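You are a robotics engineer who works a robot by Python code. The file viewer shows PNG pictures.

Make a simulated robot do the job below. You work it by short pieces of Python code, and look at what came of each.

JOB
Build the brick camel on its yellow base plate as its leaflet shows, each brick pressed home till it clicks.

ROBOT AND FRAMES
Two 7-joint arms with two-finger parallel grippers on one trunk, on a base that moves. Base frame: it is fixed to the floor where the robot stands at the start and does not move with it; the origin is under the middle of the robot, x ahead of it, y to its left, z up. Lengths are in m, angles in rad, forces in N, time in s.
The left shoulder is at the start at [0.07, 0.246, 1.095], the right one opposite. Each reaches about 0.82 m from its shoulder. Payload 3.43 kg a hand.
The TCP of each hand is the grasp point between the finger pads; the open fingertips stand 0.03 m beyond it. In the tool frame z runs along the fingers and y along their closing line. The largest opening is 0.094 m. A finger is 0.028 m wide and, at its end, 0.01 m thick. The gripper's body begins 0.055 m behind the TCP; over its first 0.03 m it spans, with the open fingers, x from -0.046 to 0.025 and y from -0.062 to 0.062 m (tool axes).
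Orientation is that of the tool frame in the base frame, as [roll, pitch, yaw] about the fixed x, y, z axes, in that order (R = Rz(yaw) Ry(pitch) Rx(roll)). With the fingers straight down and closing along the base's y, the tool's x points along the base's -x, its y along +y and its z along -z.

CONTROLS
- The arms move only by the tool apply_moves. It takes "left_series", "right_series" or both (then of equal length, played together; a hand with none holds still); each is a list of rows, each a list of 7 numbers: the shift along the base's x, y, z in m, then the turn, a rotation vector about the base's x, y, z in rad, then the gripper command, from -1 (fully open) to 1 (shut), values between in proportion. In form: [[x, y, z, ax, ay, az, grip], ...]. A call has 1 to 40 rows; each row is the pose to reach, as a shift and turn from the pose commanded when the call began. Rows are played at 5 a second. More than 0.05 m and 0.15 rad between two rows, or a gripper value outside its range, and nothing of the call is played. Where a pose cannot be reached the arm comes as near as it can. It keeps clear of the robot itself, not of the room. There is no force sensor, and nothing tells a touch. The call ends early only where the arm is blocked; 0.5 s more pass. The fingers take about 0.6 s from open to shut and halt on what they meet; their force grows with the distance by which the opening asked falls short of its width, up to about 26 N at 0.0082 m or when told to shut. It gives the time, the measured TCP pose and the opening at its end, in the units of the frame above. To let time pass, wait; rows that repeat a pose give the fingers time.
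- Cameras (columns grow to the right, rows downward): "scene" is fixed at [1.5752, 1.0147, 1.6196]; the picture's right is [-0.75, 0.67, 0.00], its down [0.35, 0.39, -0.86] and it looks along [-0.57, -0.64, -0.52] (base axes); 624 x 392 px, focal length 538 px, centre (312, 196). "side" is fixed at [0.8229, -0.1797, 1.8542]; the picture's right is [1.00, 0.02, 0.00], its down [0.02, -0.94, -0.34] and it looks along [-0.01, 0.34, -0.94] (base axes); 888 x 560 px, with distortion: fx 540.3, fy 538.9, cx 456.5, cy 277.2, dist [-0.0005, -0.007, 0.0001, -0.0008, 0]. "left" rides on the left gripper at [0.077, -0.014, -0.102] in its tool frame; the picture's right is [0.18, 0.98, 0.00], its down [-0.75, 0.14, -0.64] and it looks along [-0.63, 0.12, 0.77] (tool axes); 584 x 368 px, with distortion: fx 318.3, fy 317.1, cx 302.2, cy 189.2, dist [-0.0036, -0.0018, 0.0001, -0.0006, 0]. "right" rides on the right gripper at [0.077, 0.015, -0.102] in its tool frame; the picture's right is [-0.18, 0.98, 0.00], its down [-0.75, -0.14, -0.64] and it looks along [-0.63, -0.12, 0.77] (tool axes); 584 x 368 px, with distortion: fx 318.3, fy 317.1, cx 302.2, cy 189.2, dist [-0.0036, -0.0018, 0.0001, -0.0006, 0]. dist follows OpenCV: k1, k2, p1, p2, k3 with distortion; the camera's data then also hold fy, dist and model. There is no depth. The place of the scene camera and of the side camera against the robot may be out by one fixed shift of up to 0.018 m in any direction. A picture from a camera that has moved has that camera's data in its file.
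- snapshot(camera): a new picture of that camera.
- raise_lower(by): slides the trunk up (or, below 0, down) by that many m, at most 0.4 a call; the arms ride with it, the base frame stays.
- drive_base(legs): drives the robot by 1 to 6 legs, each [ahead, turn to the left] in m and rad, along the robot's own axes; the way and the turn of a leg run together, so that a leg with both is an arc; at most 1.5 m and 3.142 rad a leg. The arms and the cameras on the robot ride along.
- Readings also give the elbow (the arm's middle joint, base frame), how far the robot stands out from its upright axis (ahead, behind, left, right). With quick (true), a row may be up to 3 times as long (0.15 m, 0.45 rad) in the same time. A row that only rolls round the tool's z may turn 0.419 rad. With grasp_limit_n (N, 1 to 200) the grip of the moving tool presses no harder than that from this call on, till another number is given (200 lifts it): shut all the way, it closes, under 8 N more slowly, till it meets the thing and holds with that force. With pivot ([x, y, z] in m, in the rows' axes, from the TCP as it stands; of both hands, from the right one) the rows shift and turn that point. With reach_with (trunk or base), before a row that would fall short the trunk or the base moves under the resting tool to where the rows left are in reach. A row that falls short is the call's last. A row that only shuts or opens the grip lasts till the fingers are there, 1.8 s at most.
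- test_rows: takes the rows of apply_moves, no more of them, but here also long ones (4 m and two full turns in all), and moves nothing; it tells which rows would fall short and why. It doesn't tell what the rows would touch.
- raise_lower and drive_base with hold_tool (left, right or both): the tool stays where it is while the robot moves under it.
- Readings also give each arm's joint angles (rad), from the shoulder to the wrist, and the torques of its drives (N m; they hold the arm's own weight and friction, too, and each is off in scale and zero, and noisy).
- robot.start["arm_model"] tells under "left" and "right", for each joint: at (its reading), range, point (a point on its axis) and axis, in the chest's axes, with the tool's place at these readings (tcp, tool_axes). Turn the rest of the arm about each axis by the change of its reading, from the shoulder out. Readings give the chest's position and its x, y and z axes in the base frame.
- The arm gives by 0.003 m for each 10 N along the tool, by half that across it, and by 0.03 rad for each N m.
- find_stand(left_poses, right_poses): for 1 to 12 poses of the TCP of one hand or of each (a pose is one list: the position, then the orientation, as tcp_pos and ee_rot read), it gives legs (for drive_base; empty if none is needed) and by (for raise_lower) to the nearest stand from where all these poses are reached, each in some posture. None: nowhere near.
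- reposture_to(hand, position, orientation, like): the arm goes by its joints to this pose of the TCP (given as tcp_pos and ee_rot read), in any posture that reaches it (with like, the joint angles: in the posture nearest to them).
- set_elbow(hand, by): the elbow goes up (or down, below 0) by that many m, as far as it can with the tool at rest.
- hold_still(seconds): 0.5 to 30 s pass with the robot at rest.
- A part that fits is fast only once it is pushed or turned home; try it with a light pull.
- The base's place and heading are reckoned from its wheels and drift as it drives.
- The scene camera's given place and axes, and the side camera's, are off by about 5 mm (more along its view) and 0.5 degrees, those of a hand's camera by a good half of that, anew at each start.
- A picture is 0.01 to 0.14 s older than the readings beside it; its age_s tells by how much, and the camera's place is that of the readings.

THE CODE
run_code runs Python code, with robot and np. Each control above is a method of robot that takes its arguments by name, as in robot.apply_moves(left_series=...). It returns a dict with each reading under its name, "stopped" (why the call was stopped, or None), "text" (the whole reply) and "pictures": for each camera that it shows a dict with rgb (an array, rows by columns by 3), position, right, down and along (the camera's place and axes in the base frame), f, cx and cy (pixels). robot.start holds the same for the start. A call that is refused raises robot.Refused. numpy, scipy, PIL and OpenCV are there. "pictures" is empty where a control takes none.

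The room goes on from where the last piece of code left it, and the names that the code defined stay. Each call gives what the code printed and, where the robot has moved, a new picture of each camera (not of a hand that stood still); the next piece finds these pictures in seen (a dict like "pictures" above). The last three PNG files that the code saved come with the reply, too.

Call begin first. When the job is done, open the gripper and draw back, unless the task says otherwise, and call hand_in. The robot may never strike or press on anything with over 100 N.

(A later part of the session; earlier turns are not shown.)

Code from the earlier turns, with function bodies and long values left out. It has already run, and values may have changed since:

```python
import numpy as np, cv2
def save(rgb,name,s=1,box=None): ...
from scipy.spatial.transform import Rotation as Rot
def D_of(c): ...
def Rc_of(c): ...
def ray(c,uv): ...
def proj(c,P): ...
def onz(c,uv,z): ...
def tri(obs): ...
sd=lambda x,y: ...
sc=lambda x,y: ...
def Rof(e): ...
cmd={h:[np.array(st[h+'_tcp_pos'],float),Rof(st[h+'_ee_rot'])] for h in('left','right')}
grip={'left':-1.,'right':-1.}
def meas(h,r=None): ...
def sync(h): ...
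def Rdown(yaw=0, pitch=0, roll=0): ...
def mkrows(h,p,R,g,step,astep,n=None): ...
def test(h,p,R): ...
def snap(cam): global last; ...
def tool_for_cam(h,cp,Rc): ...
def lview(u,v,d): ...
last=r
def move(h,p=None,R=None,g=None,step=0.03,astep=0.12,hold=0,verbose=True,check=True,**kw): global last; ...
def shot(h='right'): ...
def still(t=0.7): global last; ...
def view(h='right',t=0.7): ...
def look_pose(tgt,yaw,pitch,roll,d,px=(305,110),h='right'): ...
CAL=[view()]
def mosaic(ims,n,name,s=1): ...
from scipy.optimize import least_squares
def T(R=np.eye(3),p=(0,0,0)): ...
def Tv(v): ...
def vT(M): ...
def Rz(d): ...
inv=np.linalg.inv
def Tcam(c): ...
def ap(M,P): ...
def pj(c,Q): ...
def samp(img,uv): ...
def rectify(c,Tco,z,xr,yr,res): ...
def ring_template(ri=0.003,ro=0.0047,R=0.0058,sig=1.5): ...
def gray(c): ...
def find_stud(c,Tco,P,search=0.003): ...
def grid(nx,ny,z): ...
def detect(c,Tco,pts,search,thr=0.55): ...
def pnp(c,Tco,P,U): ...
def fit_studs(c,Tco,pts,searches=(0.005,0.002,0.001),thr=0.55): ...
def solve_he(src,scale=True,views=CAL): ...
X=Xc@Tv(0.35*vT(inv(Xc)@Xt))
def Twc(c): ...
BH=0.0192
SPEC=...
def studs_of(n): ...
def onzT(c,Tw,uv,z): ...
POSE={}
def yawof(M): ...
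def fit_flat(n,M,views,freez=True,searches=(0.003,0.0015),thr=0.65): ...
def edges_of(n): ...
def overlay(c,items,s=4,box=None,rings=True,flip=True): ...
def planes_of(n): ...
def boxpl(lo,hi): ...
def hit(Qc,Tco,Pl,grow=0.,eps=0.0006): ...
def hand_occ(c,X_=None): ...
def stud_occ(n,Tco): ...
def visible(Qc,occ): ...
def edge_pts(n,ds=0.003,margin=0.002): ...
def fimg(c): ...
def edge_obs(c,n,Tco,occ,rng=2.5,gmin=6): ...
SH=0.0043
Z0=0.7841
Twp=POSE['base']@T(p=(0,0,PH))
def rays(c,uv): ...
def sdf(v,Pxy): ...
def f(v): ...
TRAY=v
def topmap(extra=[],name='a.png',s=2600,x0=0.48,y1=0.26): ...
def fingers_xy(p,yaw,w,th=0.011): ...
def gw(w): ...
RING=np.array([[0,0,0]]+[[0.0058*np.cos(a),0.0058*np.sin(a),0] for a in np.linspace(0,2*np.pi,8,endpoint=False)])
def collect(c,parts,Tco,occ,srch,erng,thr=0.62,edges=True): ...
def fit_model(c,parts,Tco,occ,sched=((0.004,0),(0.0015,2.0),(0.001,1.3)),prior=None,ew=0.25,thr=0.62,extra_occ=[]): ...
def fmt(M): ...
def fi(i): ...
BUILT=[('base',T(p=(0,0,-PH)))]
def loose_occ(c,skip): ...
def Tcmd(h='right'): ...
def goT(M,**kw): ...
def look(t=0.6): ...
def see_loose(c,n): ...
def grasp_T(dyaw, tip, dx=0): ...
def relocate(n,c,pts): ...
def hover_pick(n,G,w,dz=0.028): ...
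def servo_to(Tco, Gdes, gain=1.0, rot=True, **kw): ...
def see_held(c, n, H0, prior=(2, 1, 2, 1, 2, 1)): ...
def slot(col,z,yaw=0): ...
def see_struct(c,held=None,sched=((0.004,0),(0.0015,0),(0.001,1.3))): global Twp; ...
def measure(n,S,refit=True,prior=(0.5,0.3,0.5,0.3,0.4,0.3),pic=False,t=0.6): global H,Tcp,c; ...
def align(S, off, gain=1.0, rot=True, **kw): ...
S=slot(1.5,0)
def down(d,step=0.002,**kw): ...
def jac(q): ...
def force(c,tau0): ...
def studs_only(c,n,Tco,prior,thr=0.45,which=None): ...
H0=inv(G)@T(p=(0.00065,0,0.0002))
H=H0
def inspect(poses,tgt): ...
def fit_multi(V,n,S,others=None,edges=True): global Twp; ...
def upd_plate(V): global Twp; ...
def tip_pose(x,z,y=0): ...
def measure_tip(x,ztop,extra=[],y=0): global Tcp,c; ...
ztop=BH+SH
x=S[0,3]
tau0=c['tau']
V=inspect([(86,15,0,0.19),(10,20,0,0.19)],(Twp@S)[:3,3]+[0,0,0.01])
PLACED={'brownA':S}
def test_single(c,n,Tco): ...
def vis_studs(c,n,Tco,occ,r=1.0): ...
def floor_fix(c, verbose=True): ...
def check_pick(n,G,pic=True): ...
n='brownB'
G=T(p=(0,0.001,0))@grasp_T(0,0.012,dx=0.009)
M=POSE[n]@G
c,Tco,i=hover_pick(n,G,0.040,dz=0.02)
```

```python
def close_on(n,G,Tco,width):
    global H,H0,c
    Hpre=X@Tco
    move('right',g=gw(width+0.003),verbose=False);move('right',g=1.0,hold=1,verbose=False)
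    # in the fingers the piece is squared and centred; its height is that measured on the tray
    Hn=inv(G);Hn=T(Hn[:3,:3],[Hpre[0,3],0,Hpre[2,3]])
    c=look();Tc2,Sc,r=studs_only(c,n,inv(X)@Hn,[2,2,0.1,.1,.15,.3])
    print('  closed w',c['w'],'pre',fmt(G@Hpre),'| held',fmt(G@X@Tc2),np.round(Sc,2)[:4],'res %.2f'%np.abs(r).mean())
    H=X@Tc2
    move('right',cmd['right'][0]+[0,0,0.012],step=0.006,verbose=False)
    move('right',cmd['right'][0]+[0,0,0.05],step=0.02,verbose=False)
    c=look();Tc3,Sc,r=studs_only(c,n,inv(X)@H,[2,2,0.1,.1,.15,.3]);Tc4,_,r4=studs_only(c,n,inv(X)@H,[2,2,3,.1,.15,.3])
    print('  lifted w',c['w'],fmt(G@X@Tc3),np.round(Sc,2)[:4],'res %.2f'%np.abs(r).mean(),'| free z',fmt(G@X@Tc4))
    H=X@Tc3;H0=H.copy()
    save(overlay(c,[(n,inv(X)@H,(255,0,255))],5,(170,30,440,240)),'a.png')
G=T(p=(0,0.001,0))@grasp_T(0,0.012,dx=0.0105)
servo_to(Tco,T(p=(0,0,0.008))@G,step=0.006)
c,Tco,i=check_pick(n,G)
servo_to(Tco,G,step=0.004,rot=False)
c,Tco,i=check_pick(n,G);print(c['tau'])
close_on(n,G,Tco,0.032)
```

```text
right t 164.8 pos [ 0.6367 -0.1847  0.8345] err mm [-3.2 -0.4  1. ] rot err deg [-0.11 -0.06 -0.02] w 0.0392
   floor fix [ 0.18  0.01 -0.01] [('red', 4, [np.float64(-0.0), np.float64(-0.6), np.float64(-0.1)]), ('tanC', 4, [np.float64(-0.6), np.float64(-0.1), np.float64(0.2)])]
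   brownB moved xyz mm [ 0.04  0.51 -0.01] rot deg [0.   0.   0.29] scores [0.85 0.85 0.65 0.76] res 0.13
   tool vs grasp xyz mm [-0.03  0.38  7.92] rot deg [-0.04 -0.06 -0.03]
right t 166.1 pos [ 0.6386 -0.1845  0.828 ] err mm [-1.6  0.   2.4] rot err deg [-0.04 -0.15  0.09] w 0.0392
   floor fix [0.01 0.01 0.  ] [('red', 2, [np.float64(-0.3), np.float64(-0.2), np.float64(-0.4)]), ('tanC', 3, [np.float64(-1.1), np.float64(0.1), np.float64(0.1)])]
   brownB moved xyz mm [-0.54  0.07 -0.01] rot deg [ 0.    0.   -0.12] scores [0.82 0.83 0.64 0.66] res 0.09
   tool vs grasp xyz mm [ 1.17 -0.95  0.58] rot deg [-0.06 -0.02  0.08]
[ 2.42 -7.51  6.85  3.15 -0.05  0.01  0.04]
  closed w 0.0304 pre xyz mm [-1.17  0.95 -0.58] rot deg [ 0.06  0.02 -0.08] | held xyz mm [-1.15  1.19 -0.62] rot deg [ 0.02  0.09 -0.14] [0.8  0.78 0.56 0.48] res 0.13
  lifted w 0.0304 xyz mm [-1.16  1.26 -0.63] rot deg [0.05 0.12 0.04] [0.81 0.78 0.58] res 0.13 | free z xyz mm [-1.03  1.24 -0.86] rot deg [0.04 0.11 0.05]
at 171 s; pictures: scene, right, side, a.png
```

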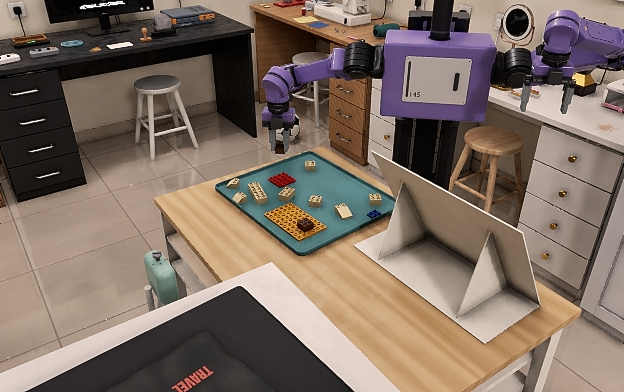

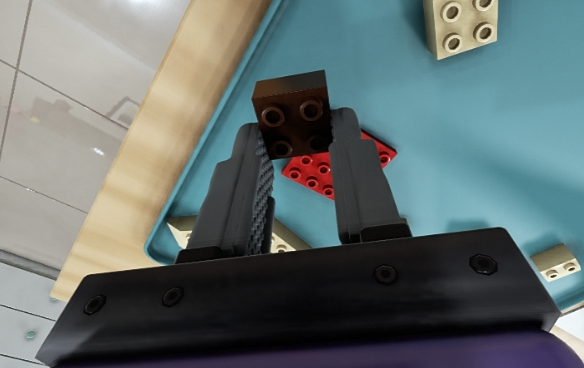

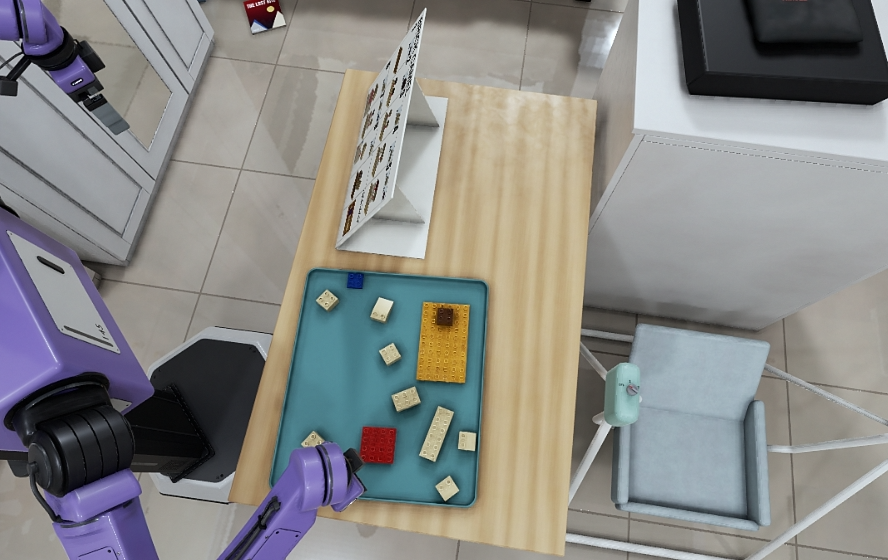

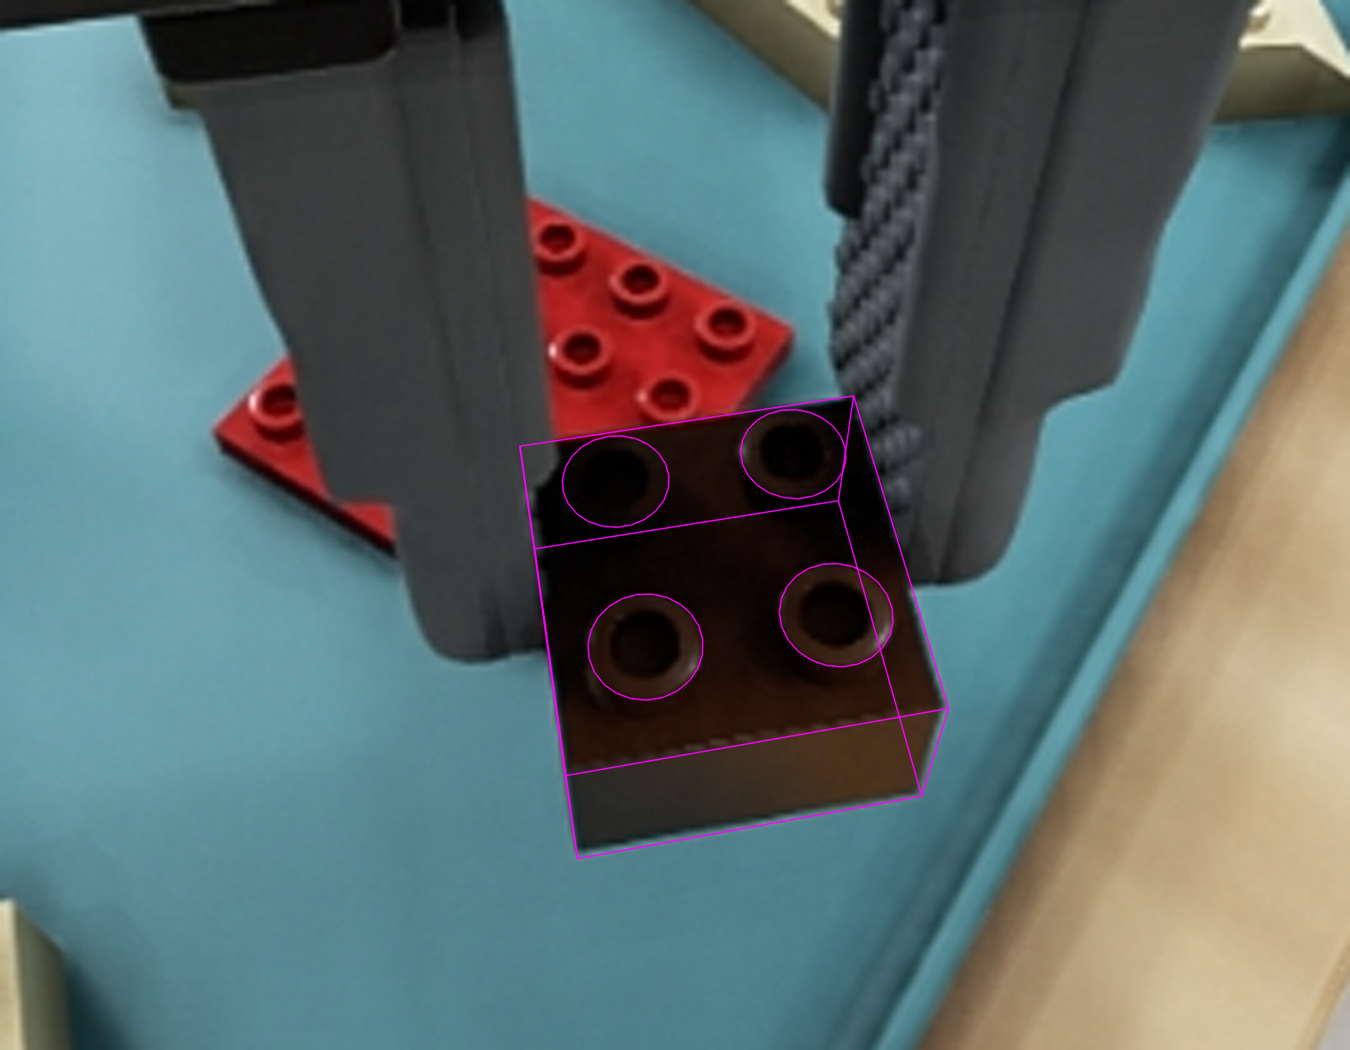

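```python
def measure(n,S,refit=False,pic=False,t=0.5,showF=False):
    global H,c,Tcp
    c=look(t)
    s=''
    if refit:
        Tc,Sc,r=studs_only(c,n,inv(X)@H0,[1,1,0.3,.2,.3,.3]);Hn=X@Tc;s=' held '+fmt(inv(H0)@Hn)
        if refit==2: H=Hn
    Tcp,i=see_struct(c,(n,H),sched=((0.004,0),(0.0015,0),(0.001,0)))
    E=inv(S)@inv(Tcp)@inv(X)@H
    E=S@E@inv(S); E[:3,3]=(inv(Tcp)@inv(X)@H)[:3,3]-S[:3,3]
    dev=(Twp@inv(X@Tcp))[:3,3]-cmd['right'][0]
    print('  part-slot',fmt(E),'| tool-cmd',np.round(Twp[:3,:3].T@dev*1000,1),'| st %d %.2f'%(i['ns'],i['rs']),('F %s'%np.round(force(c,tau0),1)) if showF else '',s)
    if pic: save(overlay(c,[(n,inv(X)@H,(255,0,255))]+[(m,Tcp@M,(0,255,255)) for m,M in BUILT],5,(150,0,450,240)),pic if isinstance(pic,str) else 'a.png')
    return E
def approach(n,S,ztravel=0.05,z1=0.02,off=(0,0)):
    tg=Twp@T(p=(off[0],off[1],0))@S@inv(H)
    zt=tg[2,3]+ztravel
    if cmd['right'][0][2]<zt-0.005: move('right',np.r_[cmd['right'][0][:2],zt],verbose=False)
    goT(T(p=(0,0,ztravel))@tg,astep=0.14,verbose=False)
    goT(T(p=(0,0,z1))@tg,step=0.012,verbose=False)
    return measure(n,S,refit=1)
def fine(n,S,zs=(0.011,0.008,0.0065),off=(0,0),tol=0.0002,extra=4):
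    global tau0
    for k,z in enumerate(zs):
        align(S,(off[0],off[1],z),rot=(k==0),step=0.005);E=measure(n,S)
    for k in range(extra):
        if np.abs(E[:2,3]-off).max()<tol: break
        z=max(zs[-1]-0.0008,E[2,3]-0.0003)
        align(S,(off[0],off[1],z),rot=False,gain=0.8);E=measure(n,S)
    tau0=c['tau']
    return E
def insert(n,S,steps=(0.0015,0.002,0.002,0.002,0.003,0.003,0.003,0.003),fmax=20,refit=1):
    for d in steps:
        down(d);E=measure(n,S,refit=refit,showF=True);F=force(c,tau0)[2]
        if E[2,3]>0.0039 and F>6: print('on top of the studs');return False
        if F>fmax: break
    return E[2,3]<0.001
S=slot(5.5,0)
E=approach(n,S);E=fine(n,S);E=measure(n,S,pic=True)
ok=insert(n,S);print(ok)
```

```text
part-slot xyz mm [-0.47 -1.21 20.03] rot deg [-0.28 -0.19 -0.08] | tool-cmd [-0.6 -1.   0.1] | st 13 0.05   held xyz mm [ 0.17 -0.01  0.12] rot deg [ 0.06 -0.29 -0.27]
  part-slot xyz mm [ 0.03  0.73 10.53] rot deg [-0.27  0.14 -0.14] | tool-cmd [-0.4 -0.2 -0.4] | st 11 0.06  
  part-slot xyz mm [ 0.82 -0.09  8.55] rot deg [-0.26 -0.31 -0.12] | tool-cmd [ 0.1 -0.1  0.2] | st 13 0.07  
  part-slot xyz mm [-0.55 -0.29  6.29] rot deg [-0.2  -0.26 -0.11] | tool-cmd [-0.6 -0.3  0. ] | st 14 0.09  
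  part-slot xyz mm [0.22 0.42 6.04] rot deg [-0.17  0.09 -0.13] | tool-cmd [-0.1  0.3 -0. ] | st 12 0.09  
  part-slot xyz mm [-0.4  -0.47  5.97] rot deg [-0.2  -0.18 -0.13] | tool-cmd [-0.7 -0.2  0.2] | st 14 0.09  
  part-slot xyz mm [0.36 0.23 5.89] rot deg [-0.15 -0.3  -0.11] | tool-cmd [-0.5  0.2  0.4] | st 13 0.11  
  part-slot xyz mm [-0.21 -0.63  5.49] rot deg [-0.14  0.29 -0.14] | tool-cmd [-0.5 -0.4  0.1] | st 13 0.08  
  part-slot xyz mm [-0.2  -0.64  5.53] rot deg [-0.13  0.29 -0.15] | tool-cmd [-0.5 -0.4  0.1] | st 13 0.07  
  part-slot xyz mm [0.57 0.07 4.55] rot deg [-0.13 -0.27 -0.1 ] | tool-cmd [-0.1  0.3  0.8] | st 13 0.10 F [-0.1 -0.1  0.1]  held xyz mm [ 0.18 -0.01  0.17] rot deg [ 0.06 -0.36 -0.2 ]
  part-slot xyz mm [0.07 0.01 2.86] rot deg [-0.21  0.25  0.12] | tool-cmd [-0.3  0.3  1. ] | st 12 0.09 F [0.4 0.  1.3]  held xyz mm [0.15 0.01 0.2 ] rot deg [ 0.07 -0.31 -0.21]
  part-slot xyz mm [0.06 0.05 2.59] rot deg [-0.45  0.29  0.14] | tool-cmd [-0.2  0.6  2.7] | st 12 0.08 F [ 1.3 -0.5  5.7]  held xyz mm [ 0.14 -0.    0.19] rot deg [ 0.08 -0.3  -0.19]
  part-slot xyz mm [0.06 0.03 2.44] rot deg [-0.42  0.36  0.13] | tool-cmd [-0.2  0.5  4.5] | st 12 0.08 F [-0.1 -1.8  8.4]  held xyz mm [ 0.15 -0.01  0.16] rot deg [ 0.06 -0.28 -0.22]
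  part-slot xyz mm [ 0.07  0.01 -0.49] rot deg [-0.24  0.25  0.12] | tool-cmd [-0.3  0.4  4.6] | st 12 0.06 F [-0.  -1.5 10.3]  held xyz mm [ 0.11 -0.    0.22] rot deg [ 0.05 -0.25 -0.16]
  part-slot xyz mm [ 0.07  0.01 -0.49] rot deg [-0.27  0.24  0.11] | tool-cmd [-0.3  0.4  7.6] | st 12 0.06 F [ 0.7 -1.3 13.2]  held xyz mm [ 0.12 -0.01  0.21] rot deg [ 0.05 -0.25 -0.17]
  part-slot xyz mm [ 0.07  0.02 -0.5 ] rot deg [-0.28  0.24  0.11] | tool-cmd [-0.3  0.4 10.6] | st 12 0.05 F [ 1.3 -2.  18.5]  held xyz mm [ 0.12 -0.01  0.2 ] rot deg [ 0.05 -0.23 -0.16]
  part-slot xyz mm [ 0.08 -0.02 -0.59] rot deg [-0.41  0.28  0.08] | tool-cmd [-0.2  0.4 13.5] | st 12 0.05 F [ 0.9 -3.1 24.2]  held xyz mm [ 0.12 -0.04  0.21] rot deg [ 0.06 -0.23 -0.14]
True
at 191 s; pictures: scene, right, left, side, a.png
```

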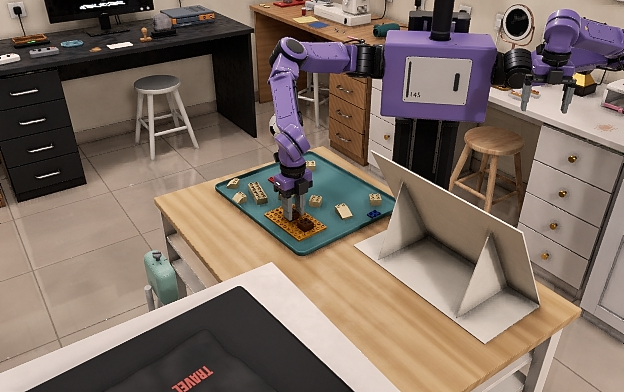

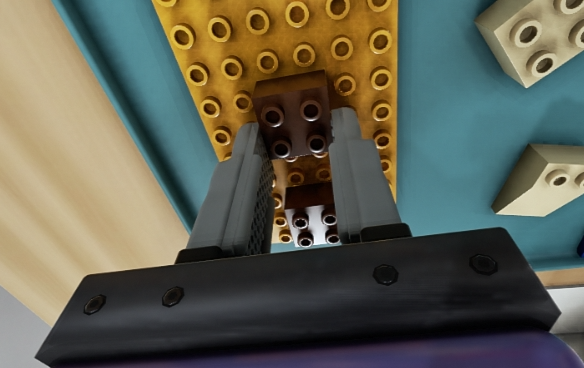

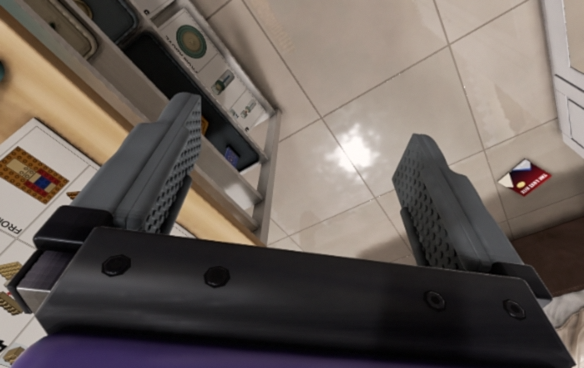

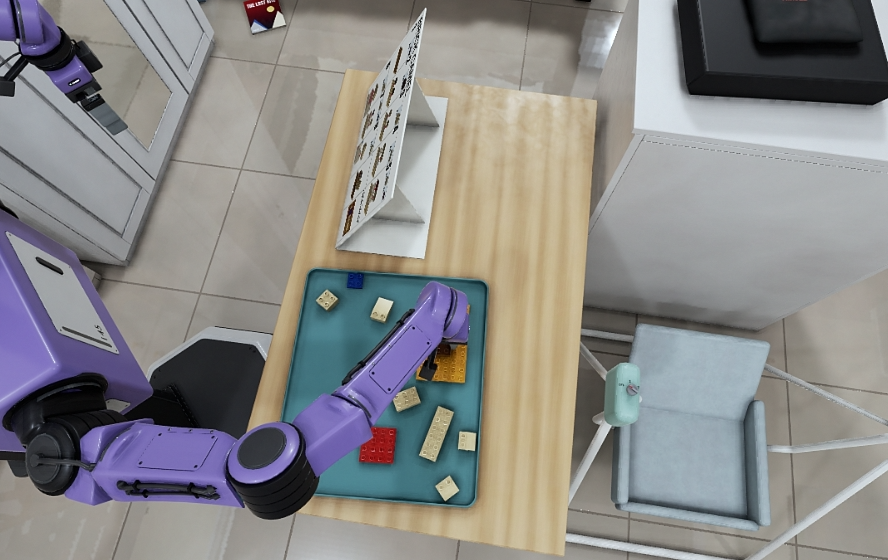

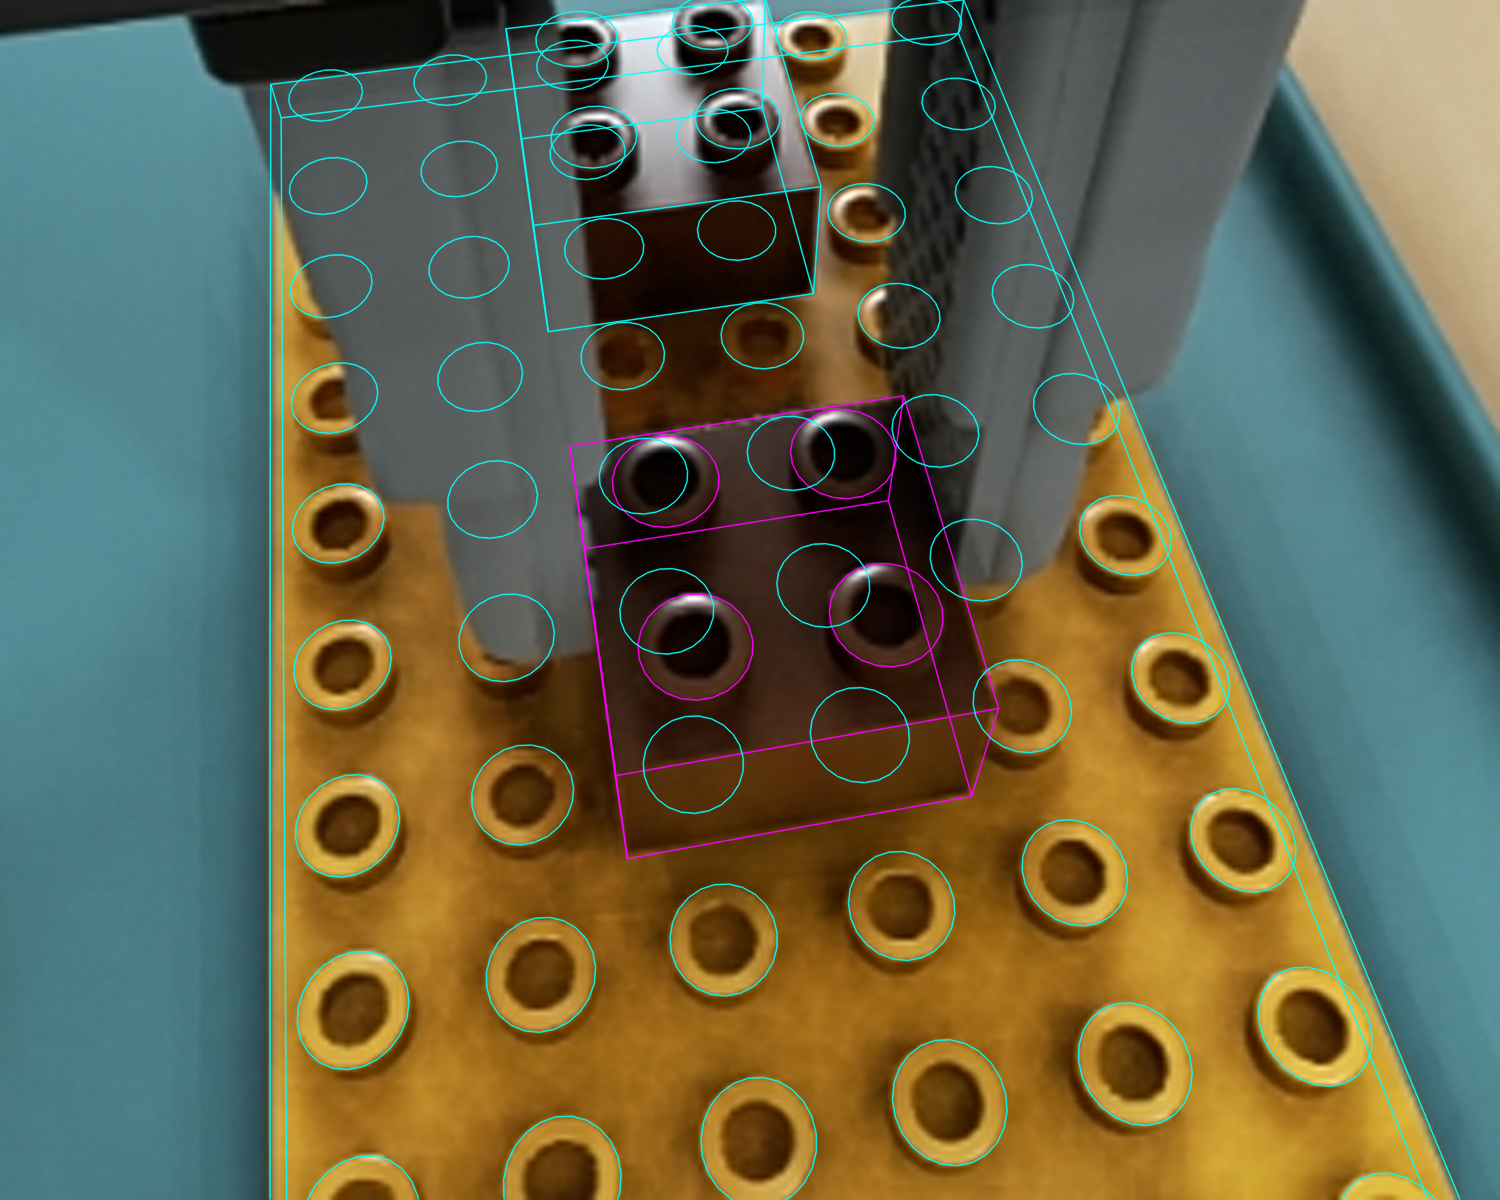

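```python
def unload():
    dev=(Twp@inv(X@Tcp))[2,3]-cmd['right'][0][2]
    if dev>0.002: down(-(dev-0.002),step=0.004)
def release(n,S,w=0.046,up=0.05):
    unload()
    move('right',g=gw(w),hold=1,verbose=False)
    move('right',cmd['right'][0]+[0,0,0.012],step=0.006,verbose=False)
    move('right',cmd['right'][0]+[0,0,up-0.012],step=0.02,verbose=False)
def verify(n,S,poses=((86,15,0,0.20),(20,15,0,0.20)),add=True,box=(215,20,395,180)):
    global V
    V=inspect(poses,(Twp@S)[:3,3]+[0,0,0.005])
    M=fit_multi(V,n,S,edges=False);upd_plate(V)
    if add:
        BUILT.append((n,S));PLACED[n]=S;POSE.pop(n,None)
    save(np.hstack([overlay(V[-1],[],5,box),overlay(V[-1],[(n,V[-1]['Tcp']@S,(255,0,255))],5,box)]),'a.png')
    return M
release(n,S);M=verify(n,S)
```

```text
brownB vs slot xyz mm [ 0.19 -0.28 -0.13] rot deg [-0.42 -0.33 -0.02] studs [4, 4]
plate [0.8011 0.0697 0.7905] 86.3102149503509
at 200 s; pictures: scene, right, left, side, a.png
```

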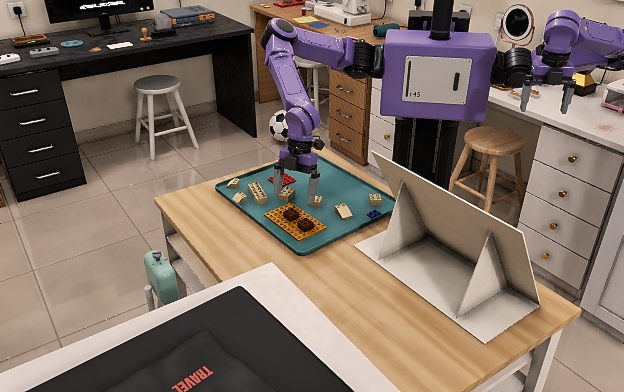

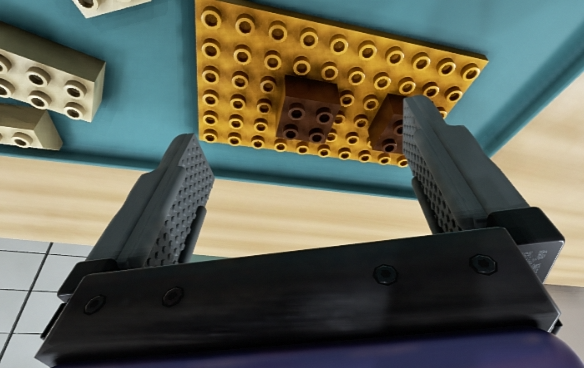

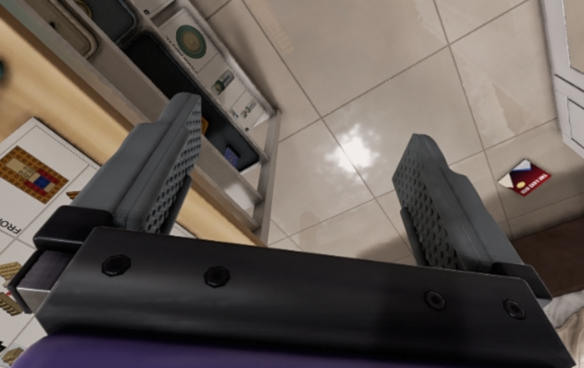

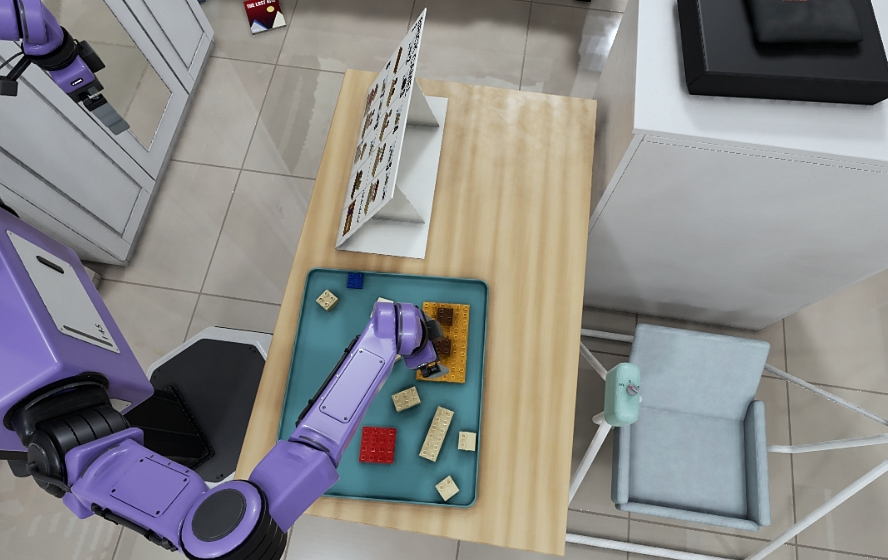

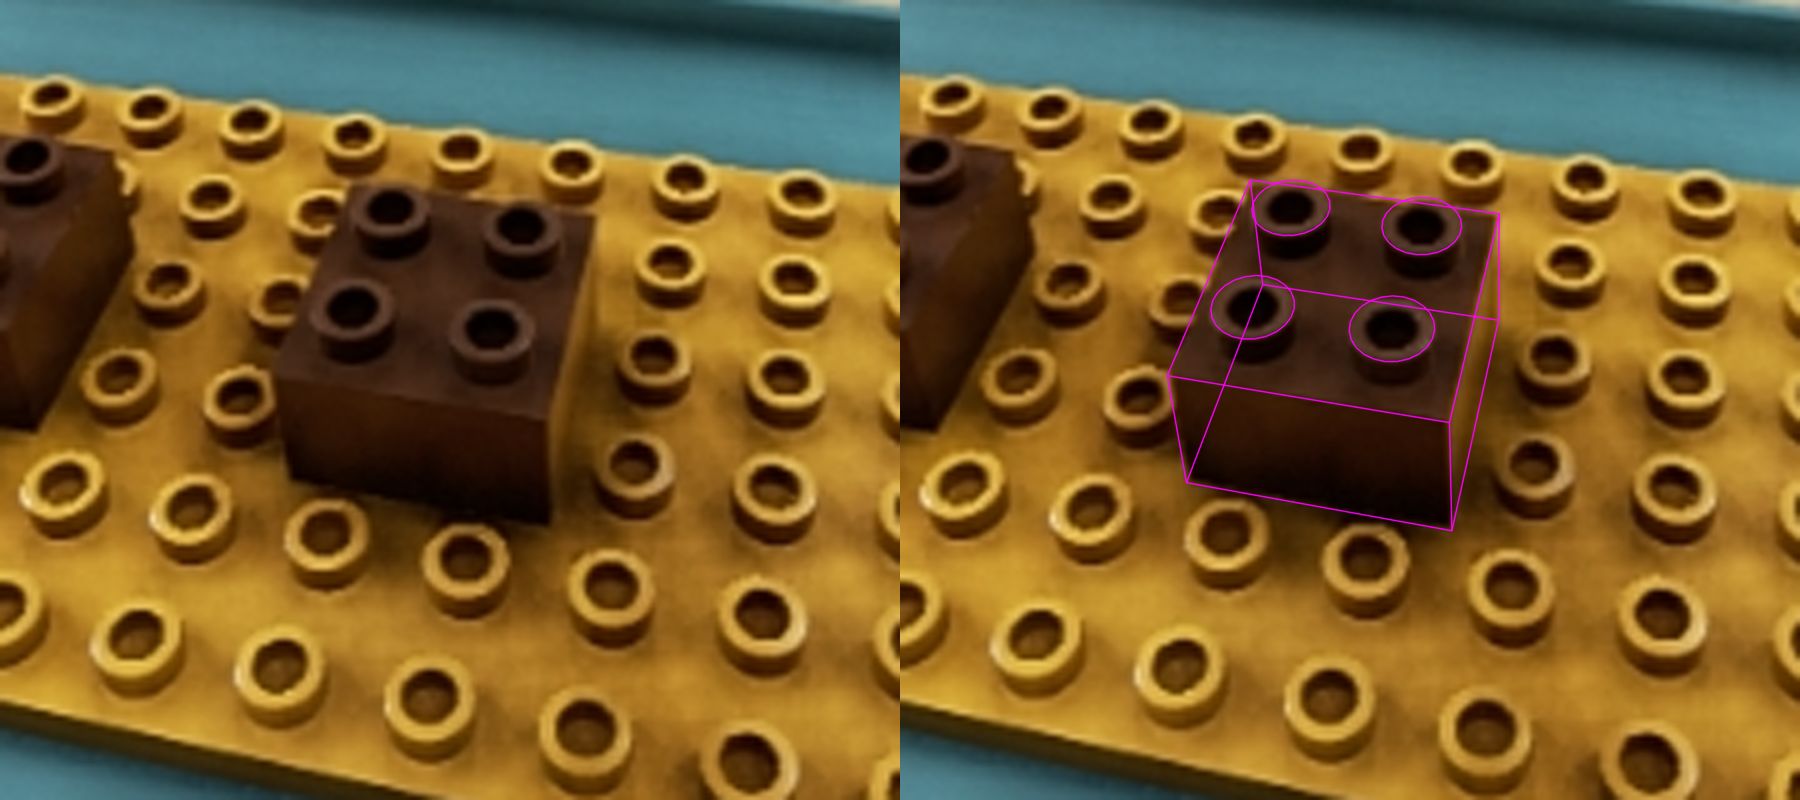

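```python
def zclear():
    return Twp[2,3]+max(M[2,3]+SPEC[m][2] for m,M in BUILT)+SH
def hover_pick(n,G,w,dz=0.028):
    tgt=POSE[n]@G
    zt=max(zclear()+0.03+0.035,0.89)
    if cmd['right'][0][2]<zt: move('right',np.r_[cmd['right'][0][:2],zt],verbose=False)
    goT(T(p=(0,0,zt-tgt[2,3]))@tgt,g=gw(w),astep=0.14,verbose=False)
    goT(T(p=(0,0,dz))@tgt,step=0.02,verbose=False)
    return check_pick(n,G)
def floor_fix_q(c): return _ff(c,False)
_ff=floor_fix
def floor_fix(c,verbose=False):
    Tw=_ff(c,False);print('   floor fix dz %.2f'%((Tw[2,3]-c['Tw'][2,3])*1000));return Tw
def pick(n,G,w,width=0.032,dz=0.028,ztol=0.0008,mid=0.008):
    c,Tco,i=hover_pick(n,G,w,dz)
    servo_to(Tco,T(p=(0,0,mid))@G,step=0.008,verbose=False);c,Tco,i=check_pick(n,G)
    servo_to(Tco,G,step=0.004,rot=False,verbose=False);c,Tco,i=check_pick(n,G)
    for k in range(2):
        e=(inv(X@Tco)@inv(G))[:3,3]
        if abs(e[2])<ztol and np.abs(e[:2]).max()<0.0012: break
        servo_to(Tco,G,rot=False,gain=0.7,verbose=False);c,Tco,i=check_pick(n,G)
    close_on(n,G,Tco,width)
n='tanB';G=grasp_T(0,0.008)
pick(n,G,0.048)
S=slot(1.5,BH)
E=approach(n,S);E=fine(n,S,extra=2);E=measure(n,S,pic='b.png')
```

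```text
floor fix dz -0.04
   tanB moved xyz mm [-0.83 -0.19  0.  ] rot deg [-0.   -0.   -0.17] scores [0.9  0.94 0.88 0.91] res 0.06
   tool vs grasp xyz mm [-0.07  0.18 28.23] rot deg [-0.05  0.03  0.05]
   floor fix dz 0.97
   tanB moved xyz mm [-0.32 -0.04  0.  ] rot deg [-0.   -0.    0.03] scores [0.87 0.91 0.87 0.86] res 0.05
   tool vs grasp xyz mm [0.64 0.31 7.95] rot deg [-0.04 -0.01  0.06]
   floor fix dz 0.83
   tanB moved xyz mm [ 0.3  -0.44  0.  ] rot deg [-0.   -0.   -0.11] scores [0.84 0.92 0.88 0.87] res 0.06
   tool vs grasp xyz mm [-0.12 -0.09  0.24] rot deg [-0.12  0.01  0.14]
  closed w 0.0306 pre xyz mm [ 0.12  0.09 -0.24] rot deg [ 0.12 -0.01 -0.14] | held xyz mm [ 0.21  0.24 -0.25] rot deg [ 0.01 -0.26 -0.04] [0.56 0.84 0.61 0.81] res 0.23
  lifted w 0.0306 xyz mm [ 0.28  0.25 -0.27] rot deg [ 0.02 -0.45 -0.07] [0.55 0.82 0.58 0.81] res 0.22 | free z xyz mm [ 0.84  0.15 -1.04] rot deg [ 0.01 -0.6   0.02]
  part-slot xyz mm [ 0.55 -0.27 20.72] rot deg [ 0.03 -0.73 -0.04] | tool-cmd [ 0.1 -0.3  0.7] | st 12 0.05   held xyz mm [ 0.13 -0.01 -0.05] rot deg [ 0.03 -0.32  0.04]
  part-slot xyz mm [-0.14 -0.15 10.8 ] rot deg [-0.03 -0.01 -0.02] | tool-cmd [ 0.  -0.4  0.5] | st 12 0.03  
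  part-slot xyz mm [ 0.12 -0.19  8.17] rot deg [-0.12  0.13 -0.06] | tool-cmd [ 0.3 -0.5  0.7] | st 13 0.05  
  part-slot xyz mm [ 0.26 -0.24  5.96] rot deg [-0.13  0.17 -0.07] | tool-cmd [ 0.7 -0.7  0.1] | st 13 0.04  
  part-slot xyz mm [-0.48  0.31  5.88] rot deg [-0.23  0.19 -0.08] | tool-cmd [ 0.2 -0.2  0.3] | st 12 0.05  
  part-slot xyz mm [-0.43  0.34  5.81] rot deg [-0.2   0.21 -0.07] | tool-cmd [0.  0.2 0.3] | st 12 0.05  
  part-slot xyz mm [-0.41  0.33  5.8 ] rot deg [-0.18  0.25 -0.06] | tool-cmd [0.1 0.2 0.3] | st 12 0.05
at 222 s; pictures: scene, right, side, a.png, b.png
```

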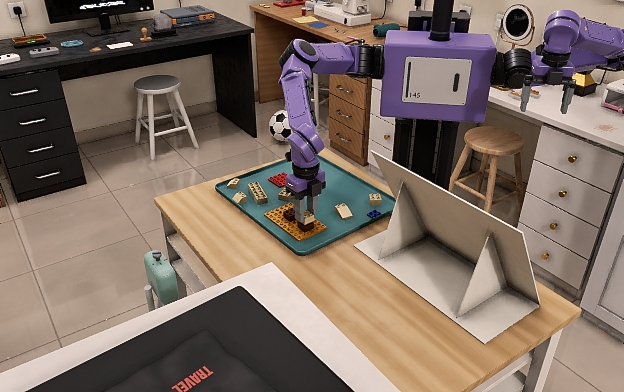

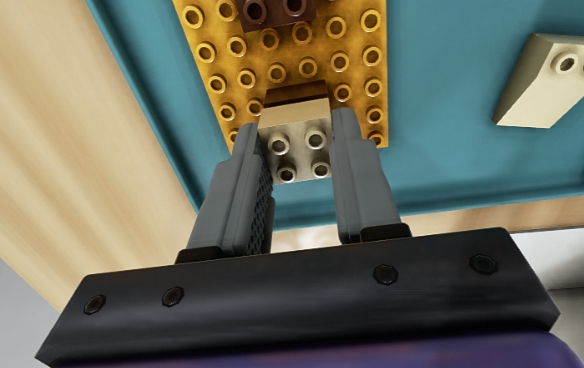

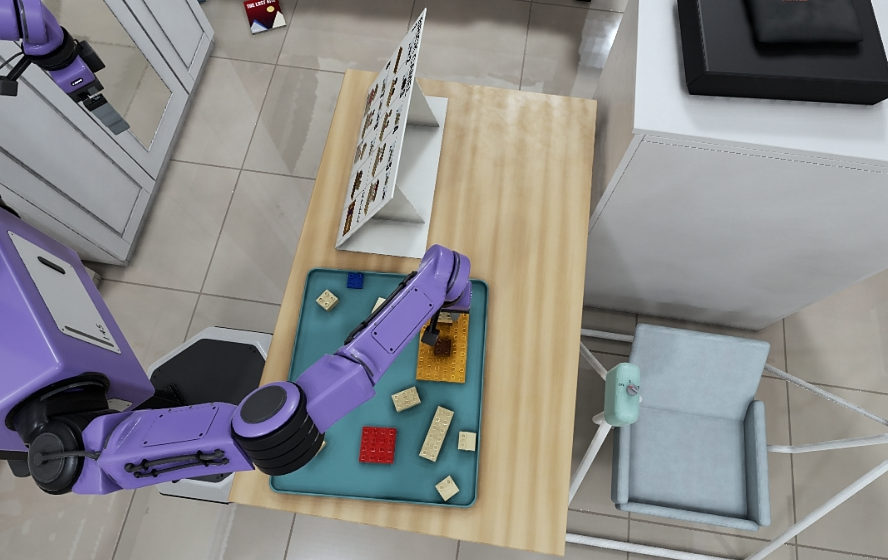

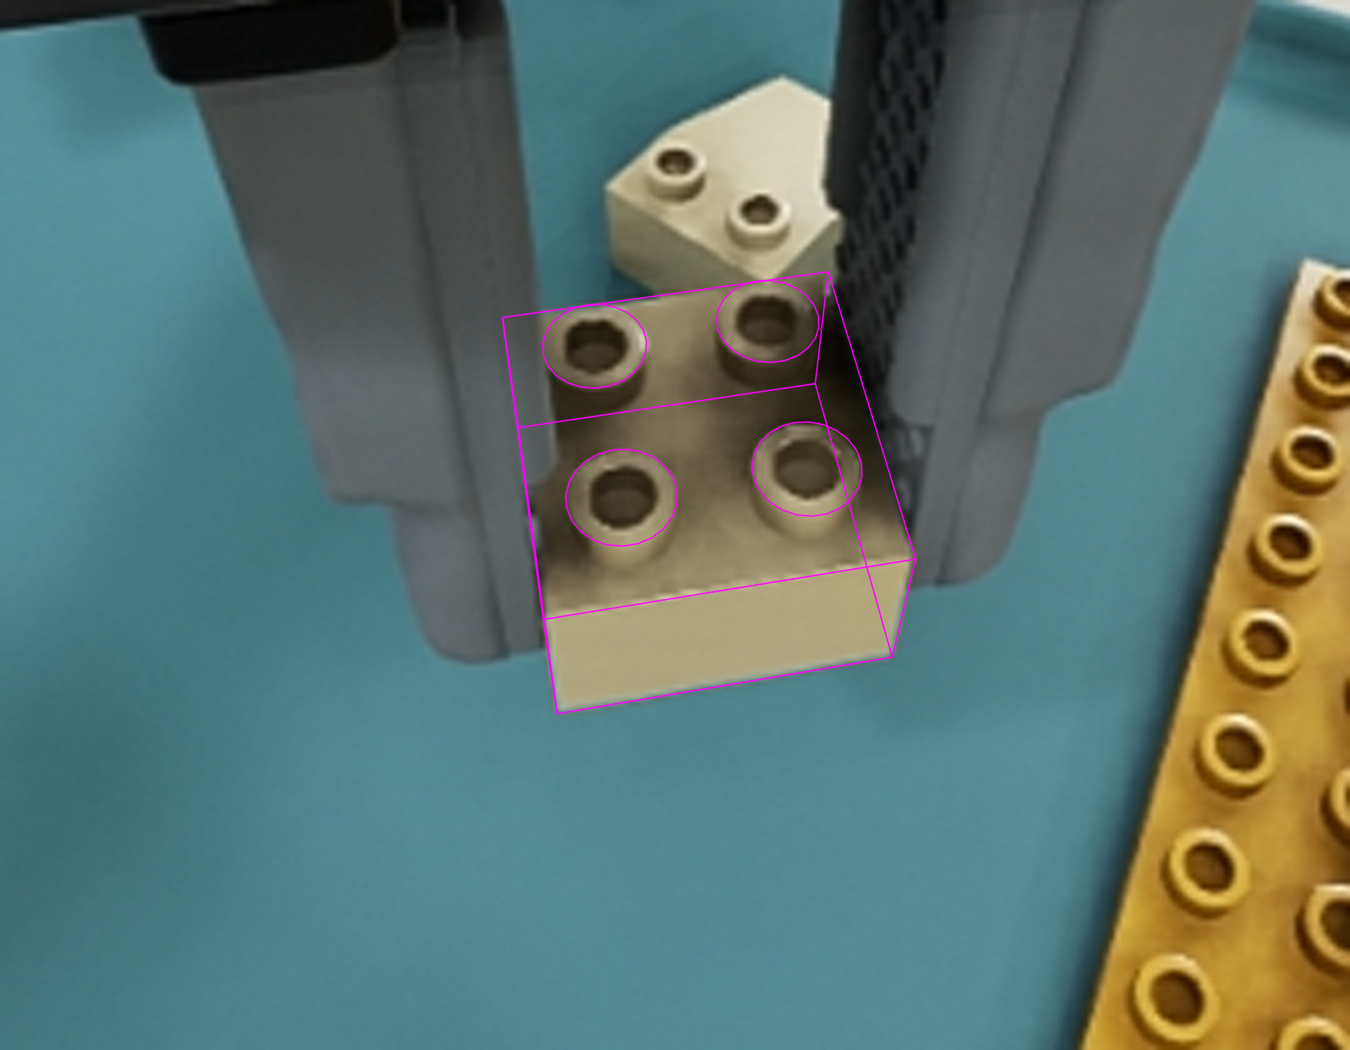

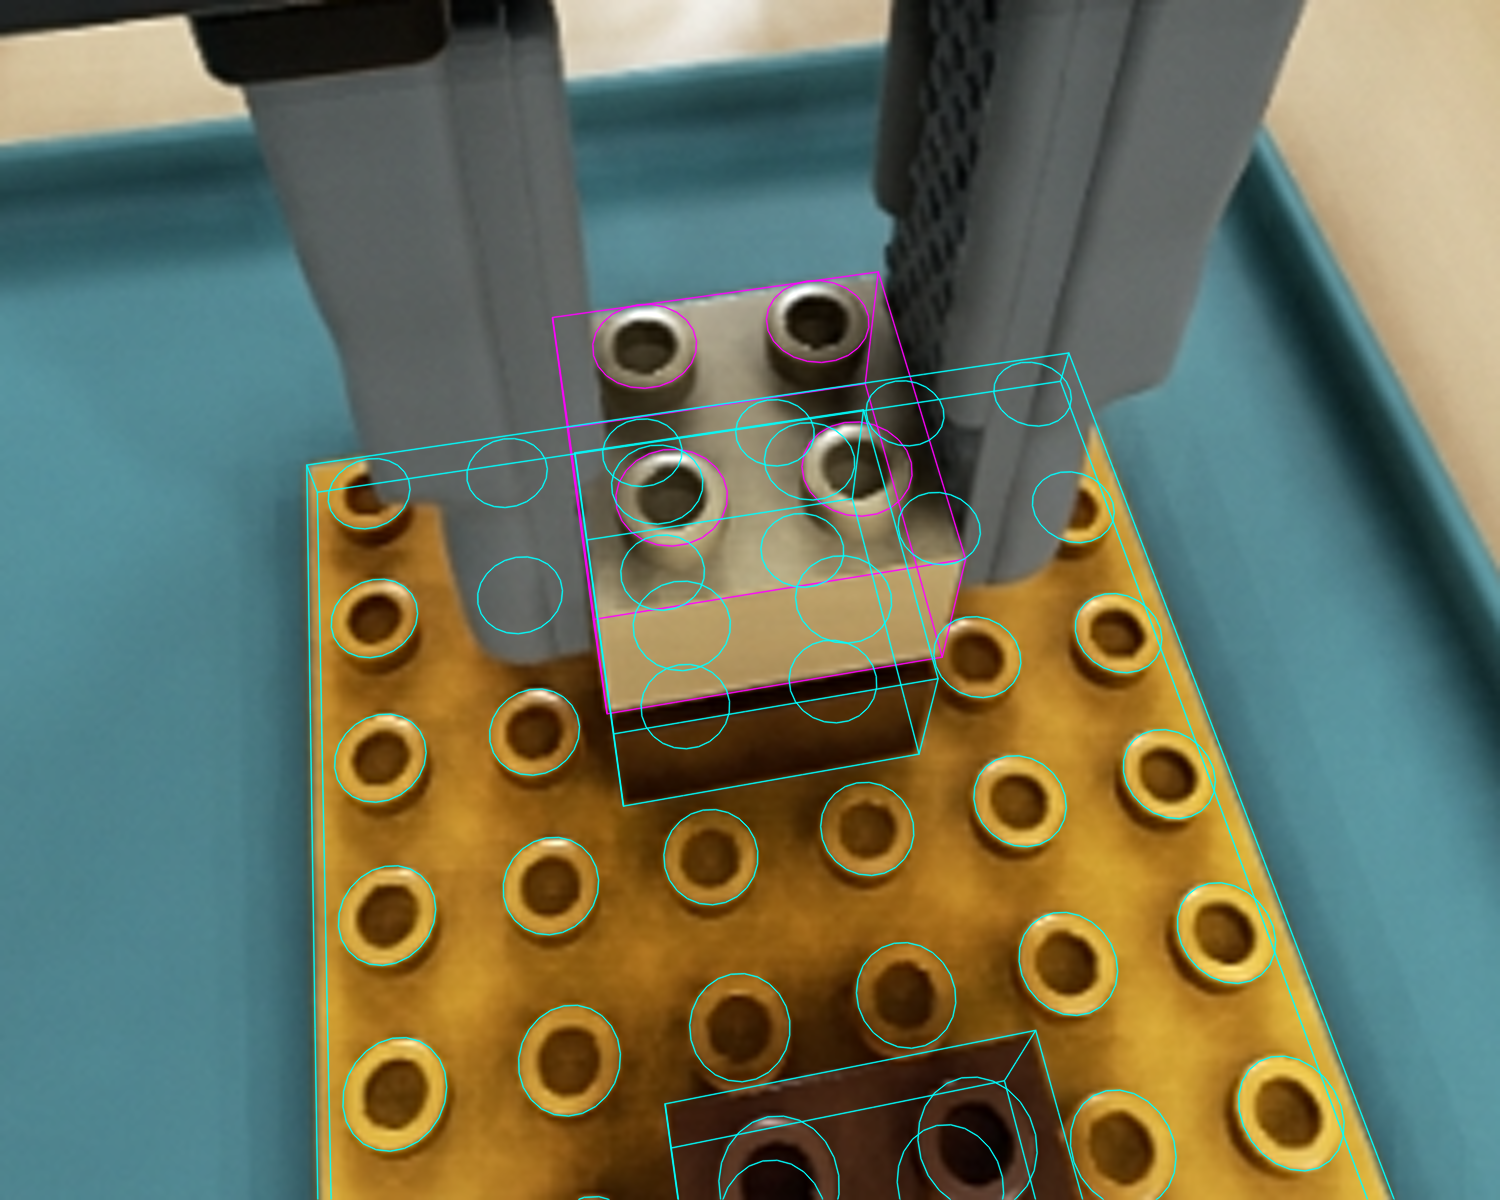

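```python
YOFF=0.0002
def close_on(n,G,Tco,width):
    global H,H0,c
    Hpre=X@Tco
    move('right',g=gw(width+0.003),verbose=False);move('right',g=1.0,hold=1,verbose=False)
    Hn=inv(G);rv=Rot.from_matrix(Hpre[:3,:3]@Hn[:3,:3].T).as_rotvec()
    H=T(Rot.from_rotvec([0,rv[1],0]).as_matrix()@Hn[:3,:3],[Hpre[0,3],YOFF,Hpre[2,3]]);H0=H.copy()
    c=look();Tc2,Sc,r=studs_only(c,n,inv(X)@H,[2,2,0.1,.1,.15,.3])
    print('  closed w',c['w'],'H',fmt(G@H),'| seen',fmt(G@X@Tc2),np.round(Sc,2)[:4],'res %.2f'%np.abs(r).mean())
    move('right',cmd['right'][0]+[0,0,0.012],step=0.006,verbose=False)
    move('right',cmd['right'][0]+[0,0,0.05],step=0.02,verbose=False)
    c=look();Tc3,Sc,r=studs_only(c,n,inv(X)@H,[2,2,0.1,.1,.15,.3])
    print('  lifted w',c['w'],fmt(G@X@Tc3),np.round(Sc,2)[:4],'res %.2f'%np.abs(r).mean())
    save(overlay(c,[(n,inv(X)@H,(255,0,255))],5,(170,30,440,240)),'a.png')
H=inv(G)@T(p=(0.00012,0.0002,-0.00024));H0=H.copy()
E=measure(n,S)
align(S,(0,0,0.0052),rot=False,gain=0.7);E=measure(n,S);tau0=c['tau']
ok=insert(n,S,refit=0);print(ok)
```

```text
part-slot xyz mm [-0.58  0.28  5.85] rot deg [-0.2   0.69  0.01] | tool-cmd [0.1 0.2 0.3] | st 12 0.05  
  part-slot xyz mm [-0.98 -0.48  5.48] rot deg [-0.36  0.61 -0.03] | tool-cmd [-0.5 -0.2  0.4] | st 12 0.04  
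  part-slot xyz mm [-0.87 -0.55  4.37] rot deg [-0.27  0.68  0.  ] | tool-cmd [-0.3 -0.3  0.8] | st 12 0.04 F [ 0.1  0.9 -0.7] 
  part-slot xyz mm [-0.86 -0.59  4.37] rot deg [-0.27  0.57  0.  ] | tool-cmd [-0.4 -0.4  2.8] | st 12 0.05 F [0.3 0.2 3.6] 
  part-slot xyz mm [-0.86 -0.57  4.34] rot deg [-0.38  0.39 -0.01] | tool-cmd [-0.5 -0.3  4.8] | st 12 0.05 F [ 0.4 -0.5  7.3] 
on top of the studs
False
at 226 s; pictures: scene, side
```

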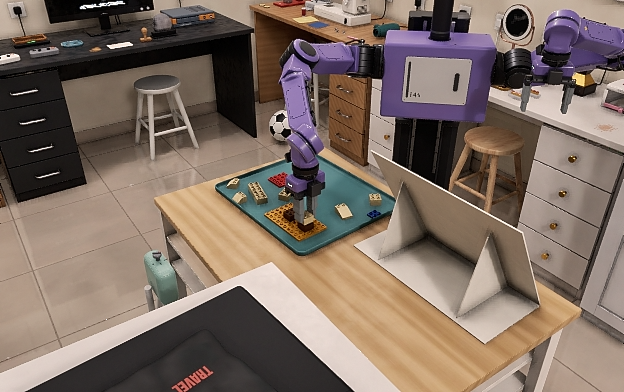

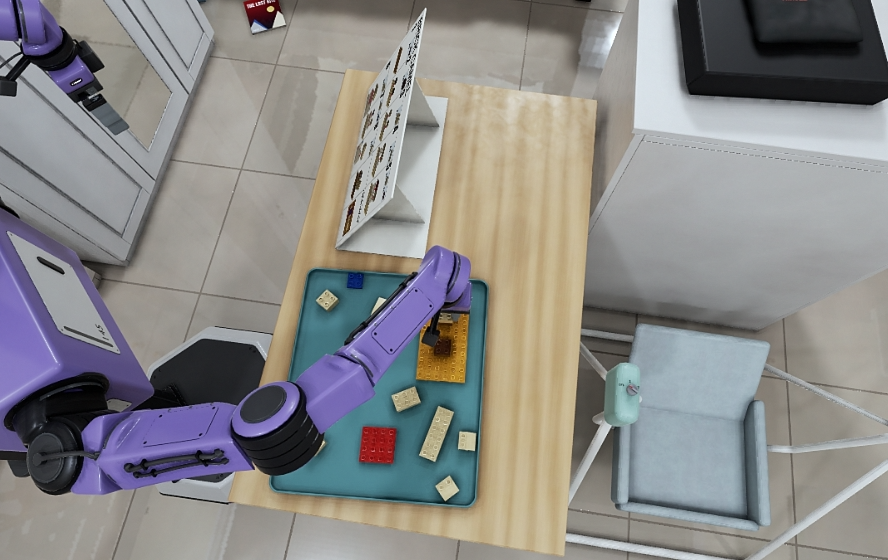

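```python
def shift_p(d,**kw): return move('right',cmd['right'][0]+Twp[:3,:3]@np.array(d),verbose=False,**kw)
def peck_align(n,S,E,off=(0,0),zend=0.0053,tol=0.0003,tries=6,rise=0.004):
    global tau0
    for k in range(tries):
        e=E[:2,3]-np.array(off)
        if np.abs(e).max()<tol and abs(E[2,3]-zend)<0.0009: break
        g=1.0 if k==0 else 0.7
        p0_=cmd['right'][0];d=Twp[:3,:3]@np.r_[-g*e,0];dz=zend-E[2,3]
        rows=[list(map(float,np.r_[d[0],d[1],dz+z,0,0,0,grip['right']])) for z in (rise,rise,rise*2/3,rise/3,0)]
        global last
        last=robot.apply_moves(right_series=rows);cmd['right'][0]=p0_+d+[0,0,dz]
        E=measure(n,S)
    tau0=c['tau']
    return E
down(-0.0065,step=0.003);E=measure(n,S)
align(S,(0,0,0.009));down(0.0035);E=measure(n,S)
E=peck_align(n,S,E)
```

```text
part-slot xyz mm [-0.22  0.21  6.15] rot deg [-0.11  0.62  0.03] | tool-cmd [0.3 0.3 0.1] | st 13 0.05  
  part-slot xyz mm [-0.65 -0.5   6.04] rot deg [ 0.08  0.18 -0.  ] | tool-cmd [-0.3 -0.2  0.6] | st 11 0.05  
  part-slot xyz mm [-0.04 -0.42  5.04] rot deg [0.1  0.19 0.  ] | tool-cmd [-0.3 -0.6  0.4] | st 11 0.02  
  part-slot xyz mm [-0.52  0.03  5.64] rot deg [0.12 0.12 0.01] | tool-cmd [-0.9 -0.5  0.7] | st 11 0.04  
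  part-slot xyz mm [0.39 0.32 4.93] rot deg [0.24 0.36 0.01] | tool-cmd [-0.1 -0.3  0.3] | st 13 0.03  
  part-slot xyz mm [-0.86  0.12  5.48] rot deg [0.26 0.33 0.04] | tool-cmd [-1.1 -0.3  0.5] | st 12 0.04  
  part-slot xyz mm [ 0.66 -0.41  5.49] rot deg [0.29 0.24 0.02] | tool-cmd [-0.3 -0.7  0.7] | st 13 0.06  
  part-slot xyz mm [0.04 0.19 5.1 ] rot deg [0.26 0.27 0.03] | tool-cmd [-0.4 -0.4  0.5] | st 12 0.05
at 241 s; pictures: scene, side
```

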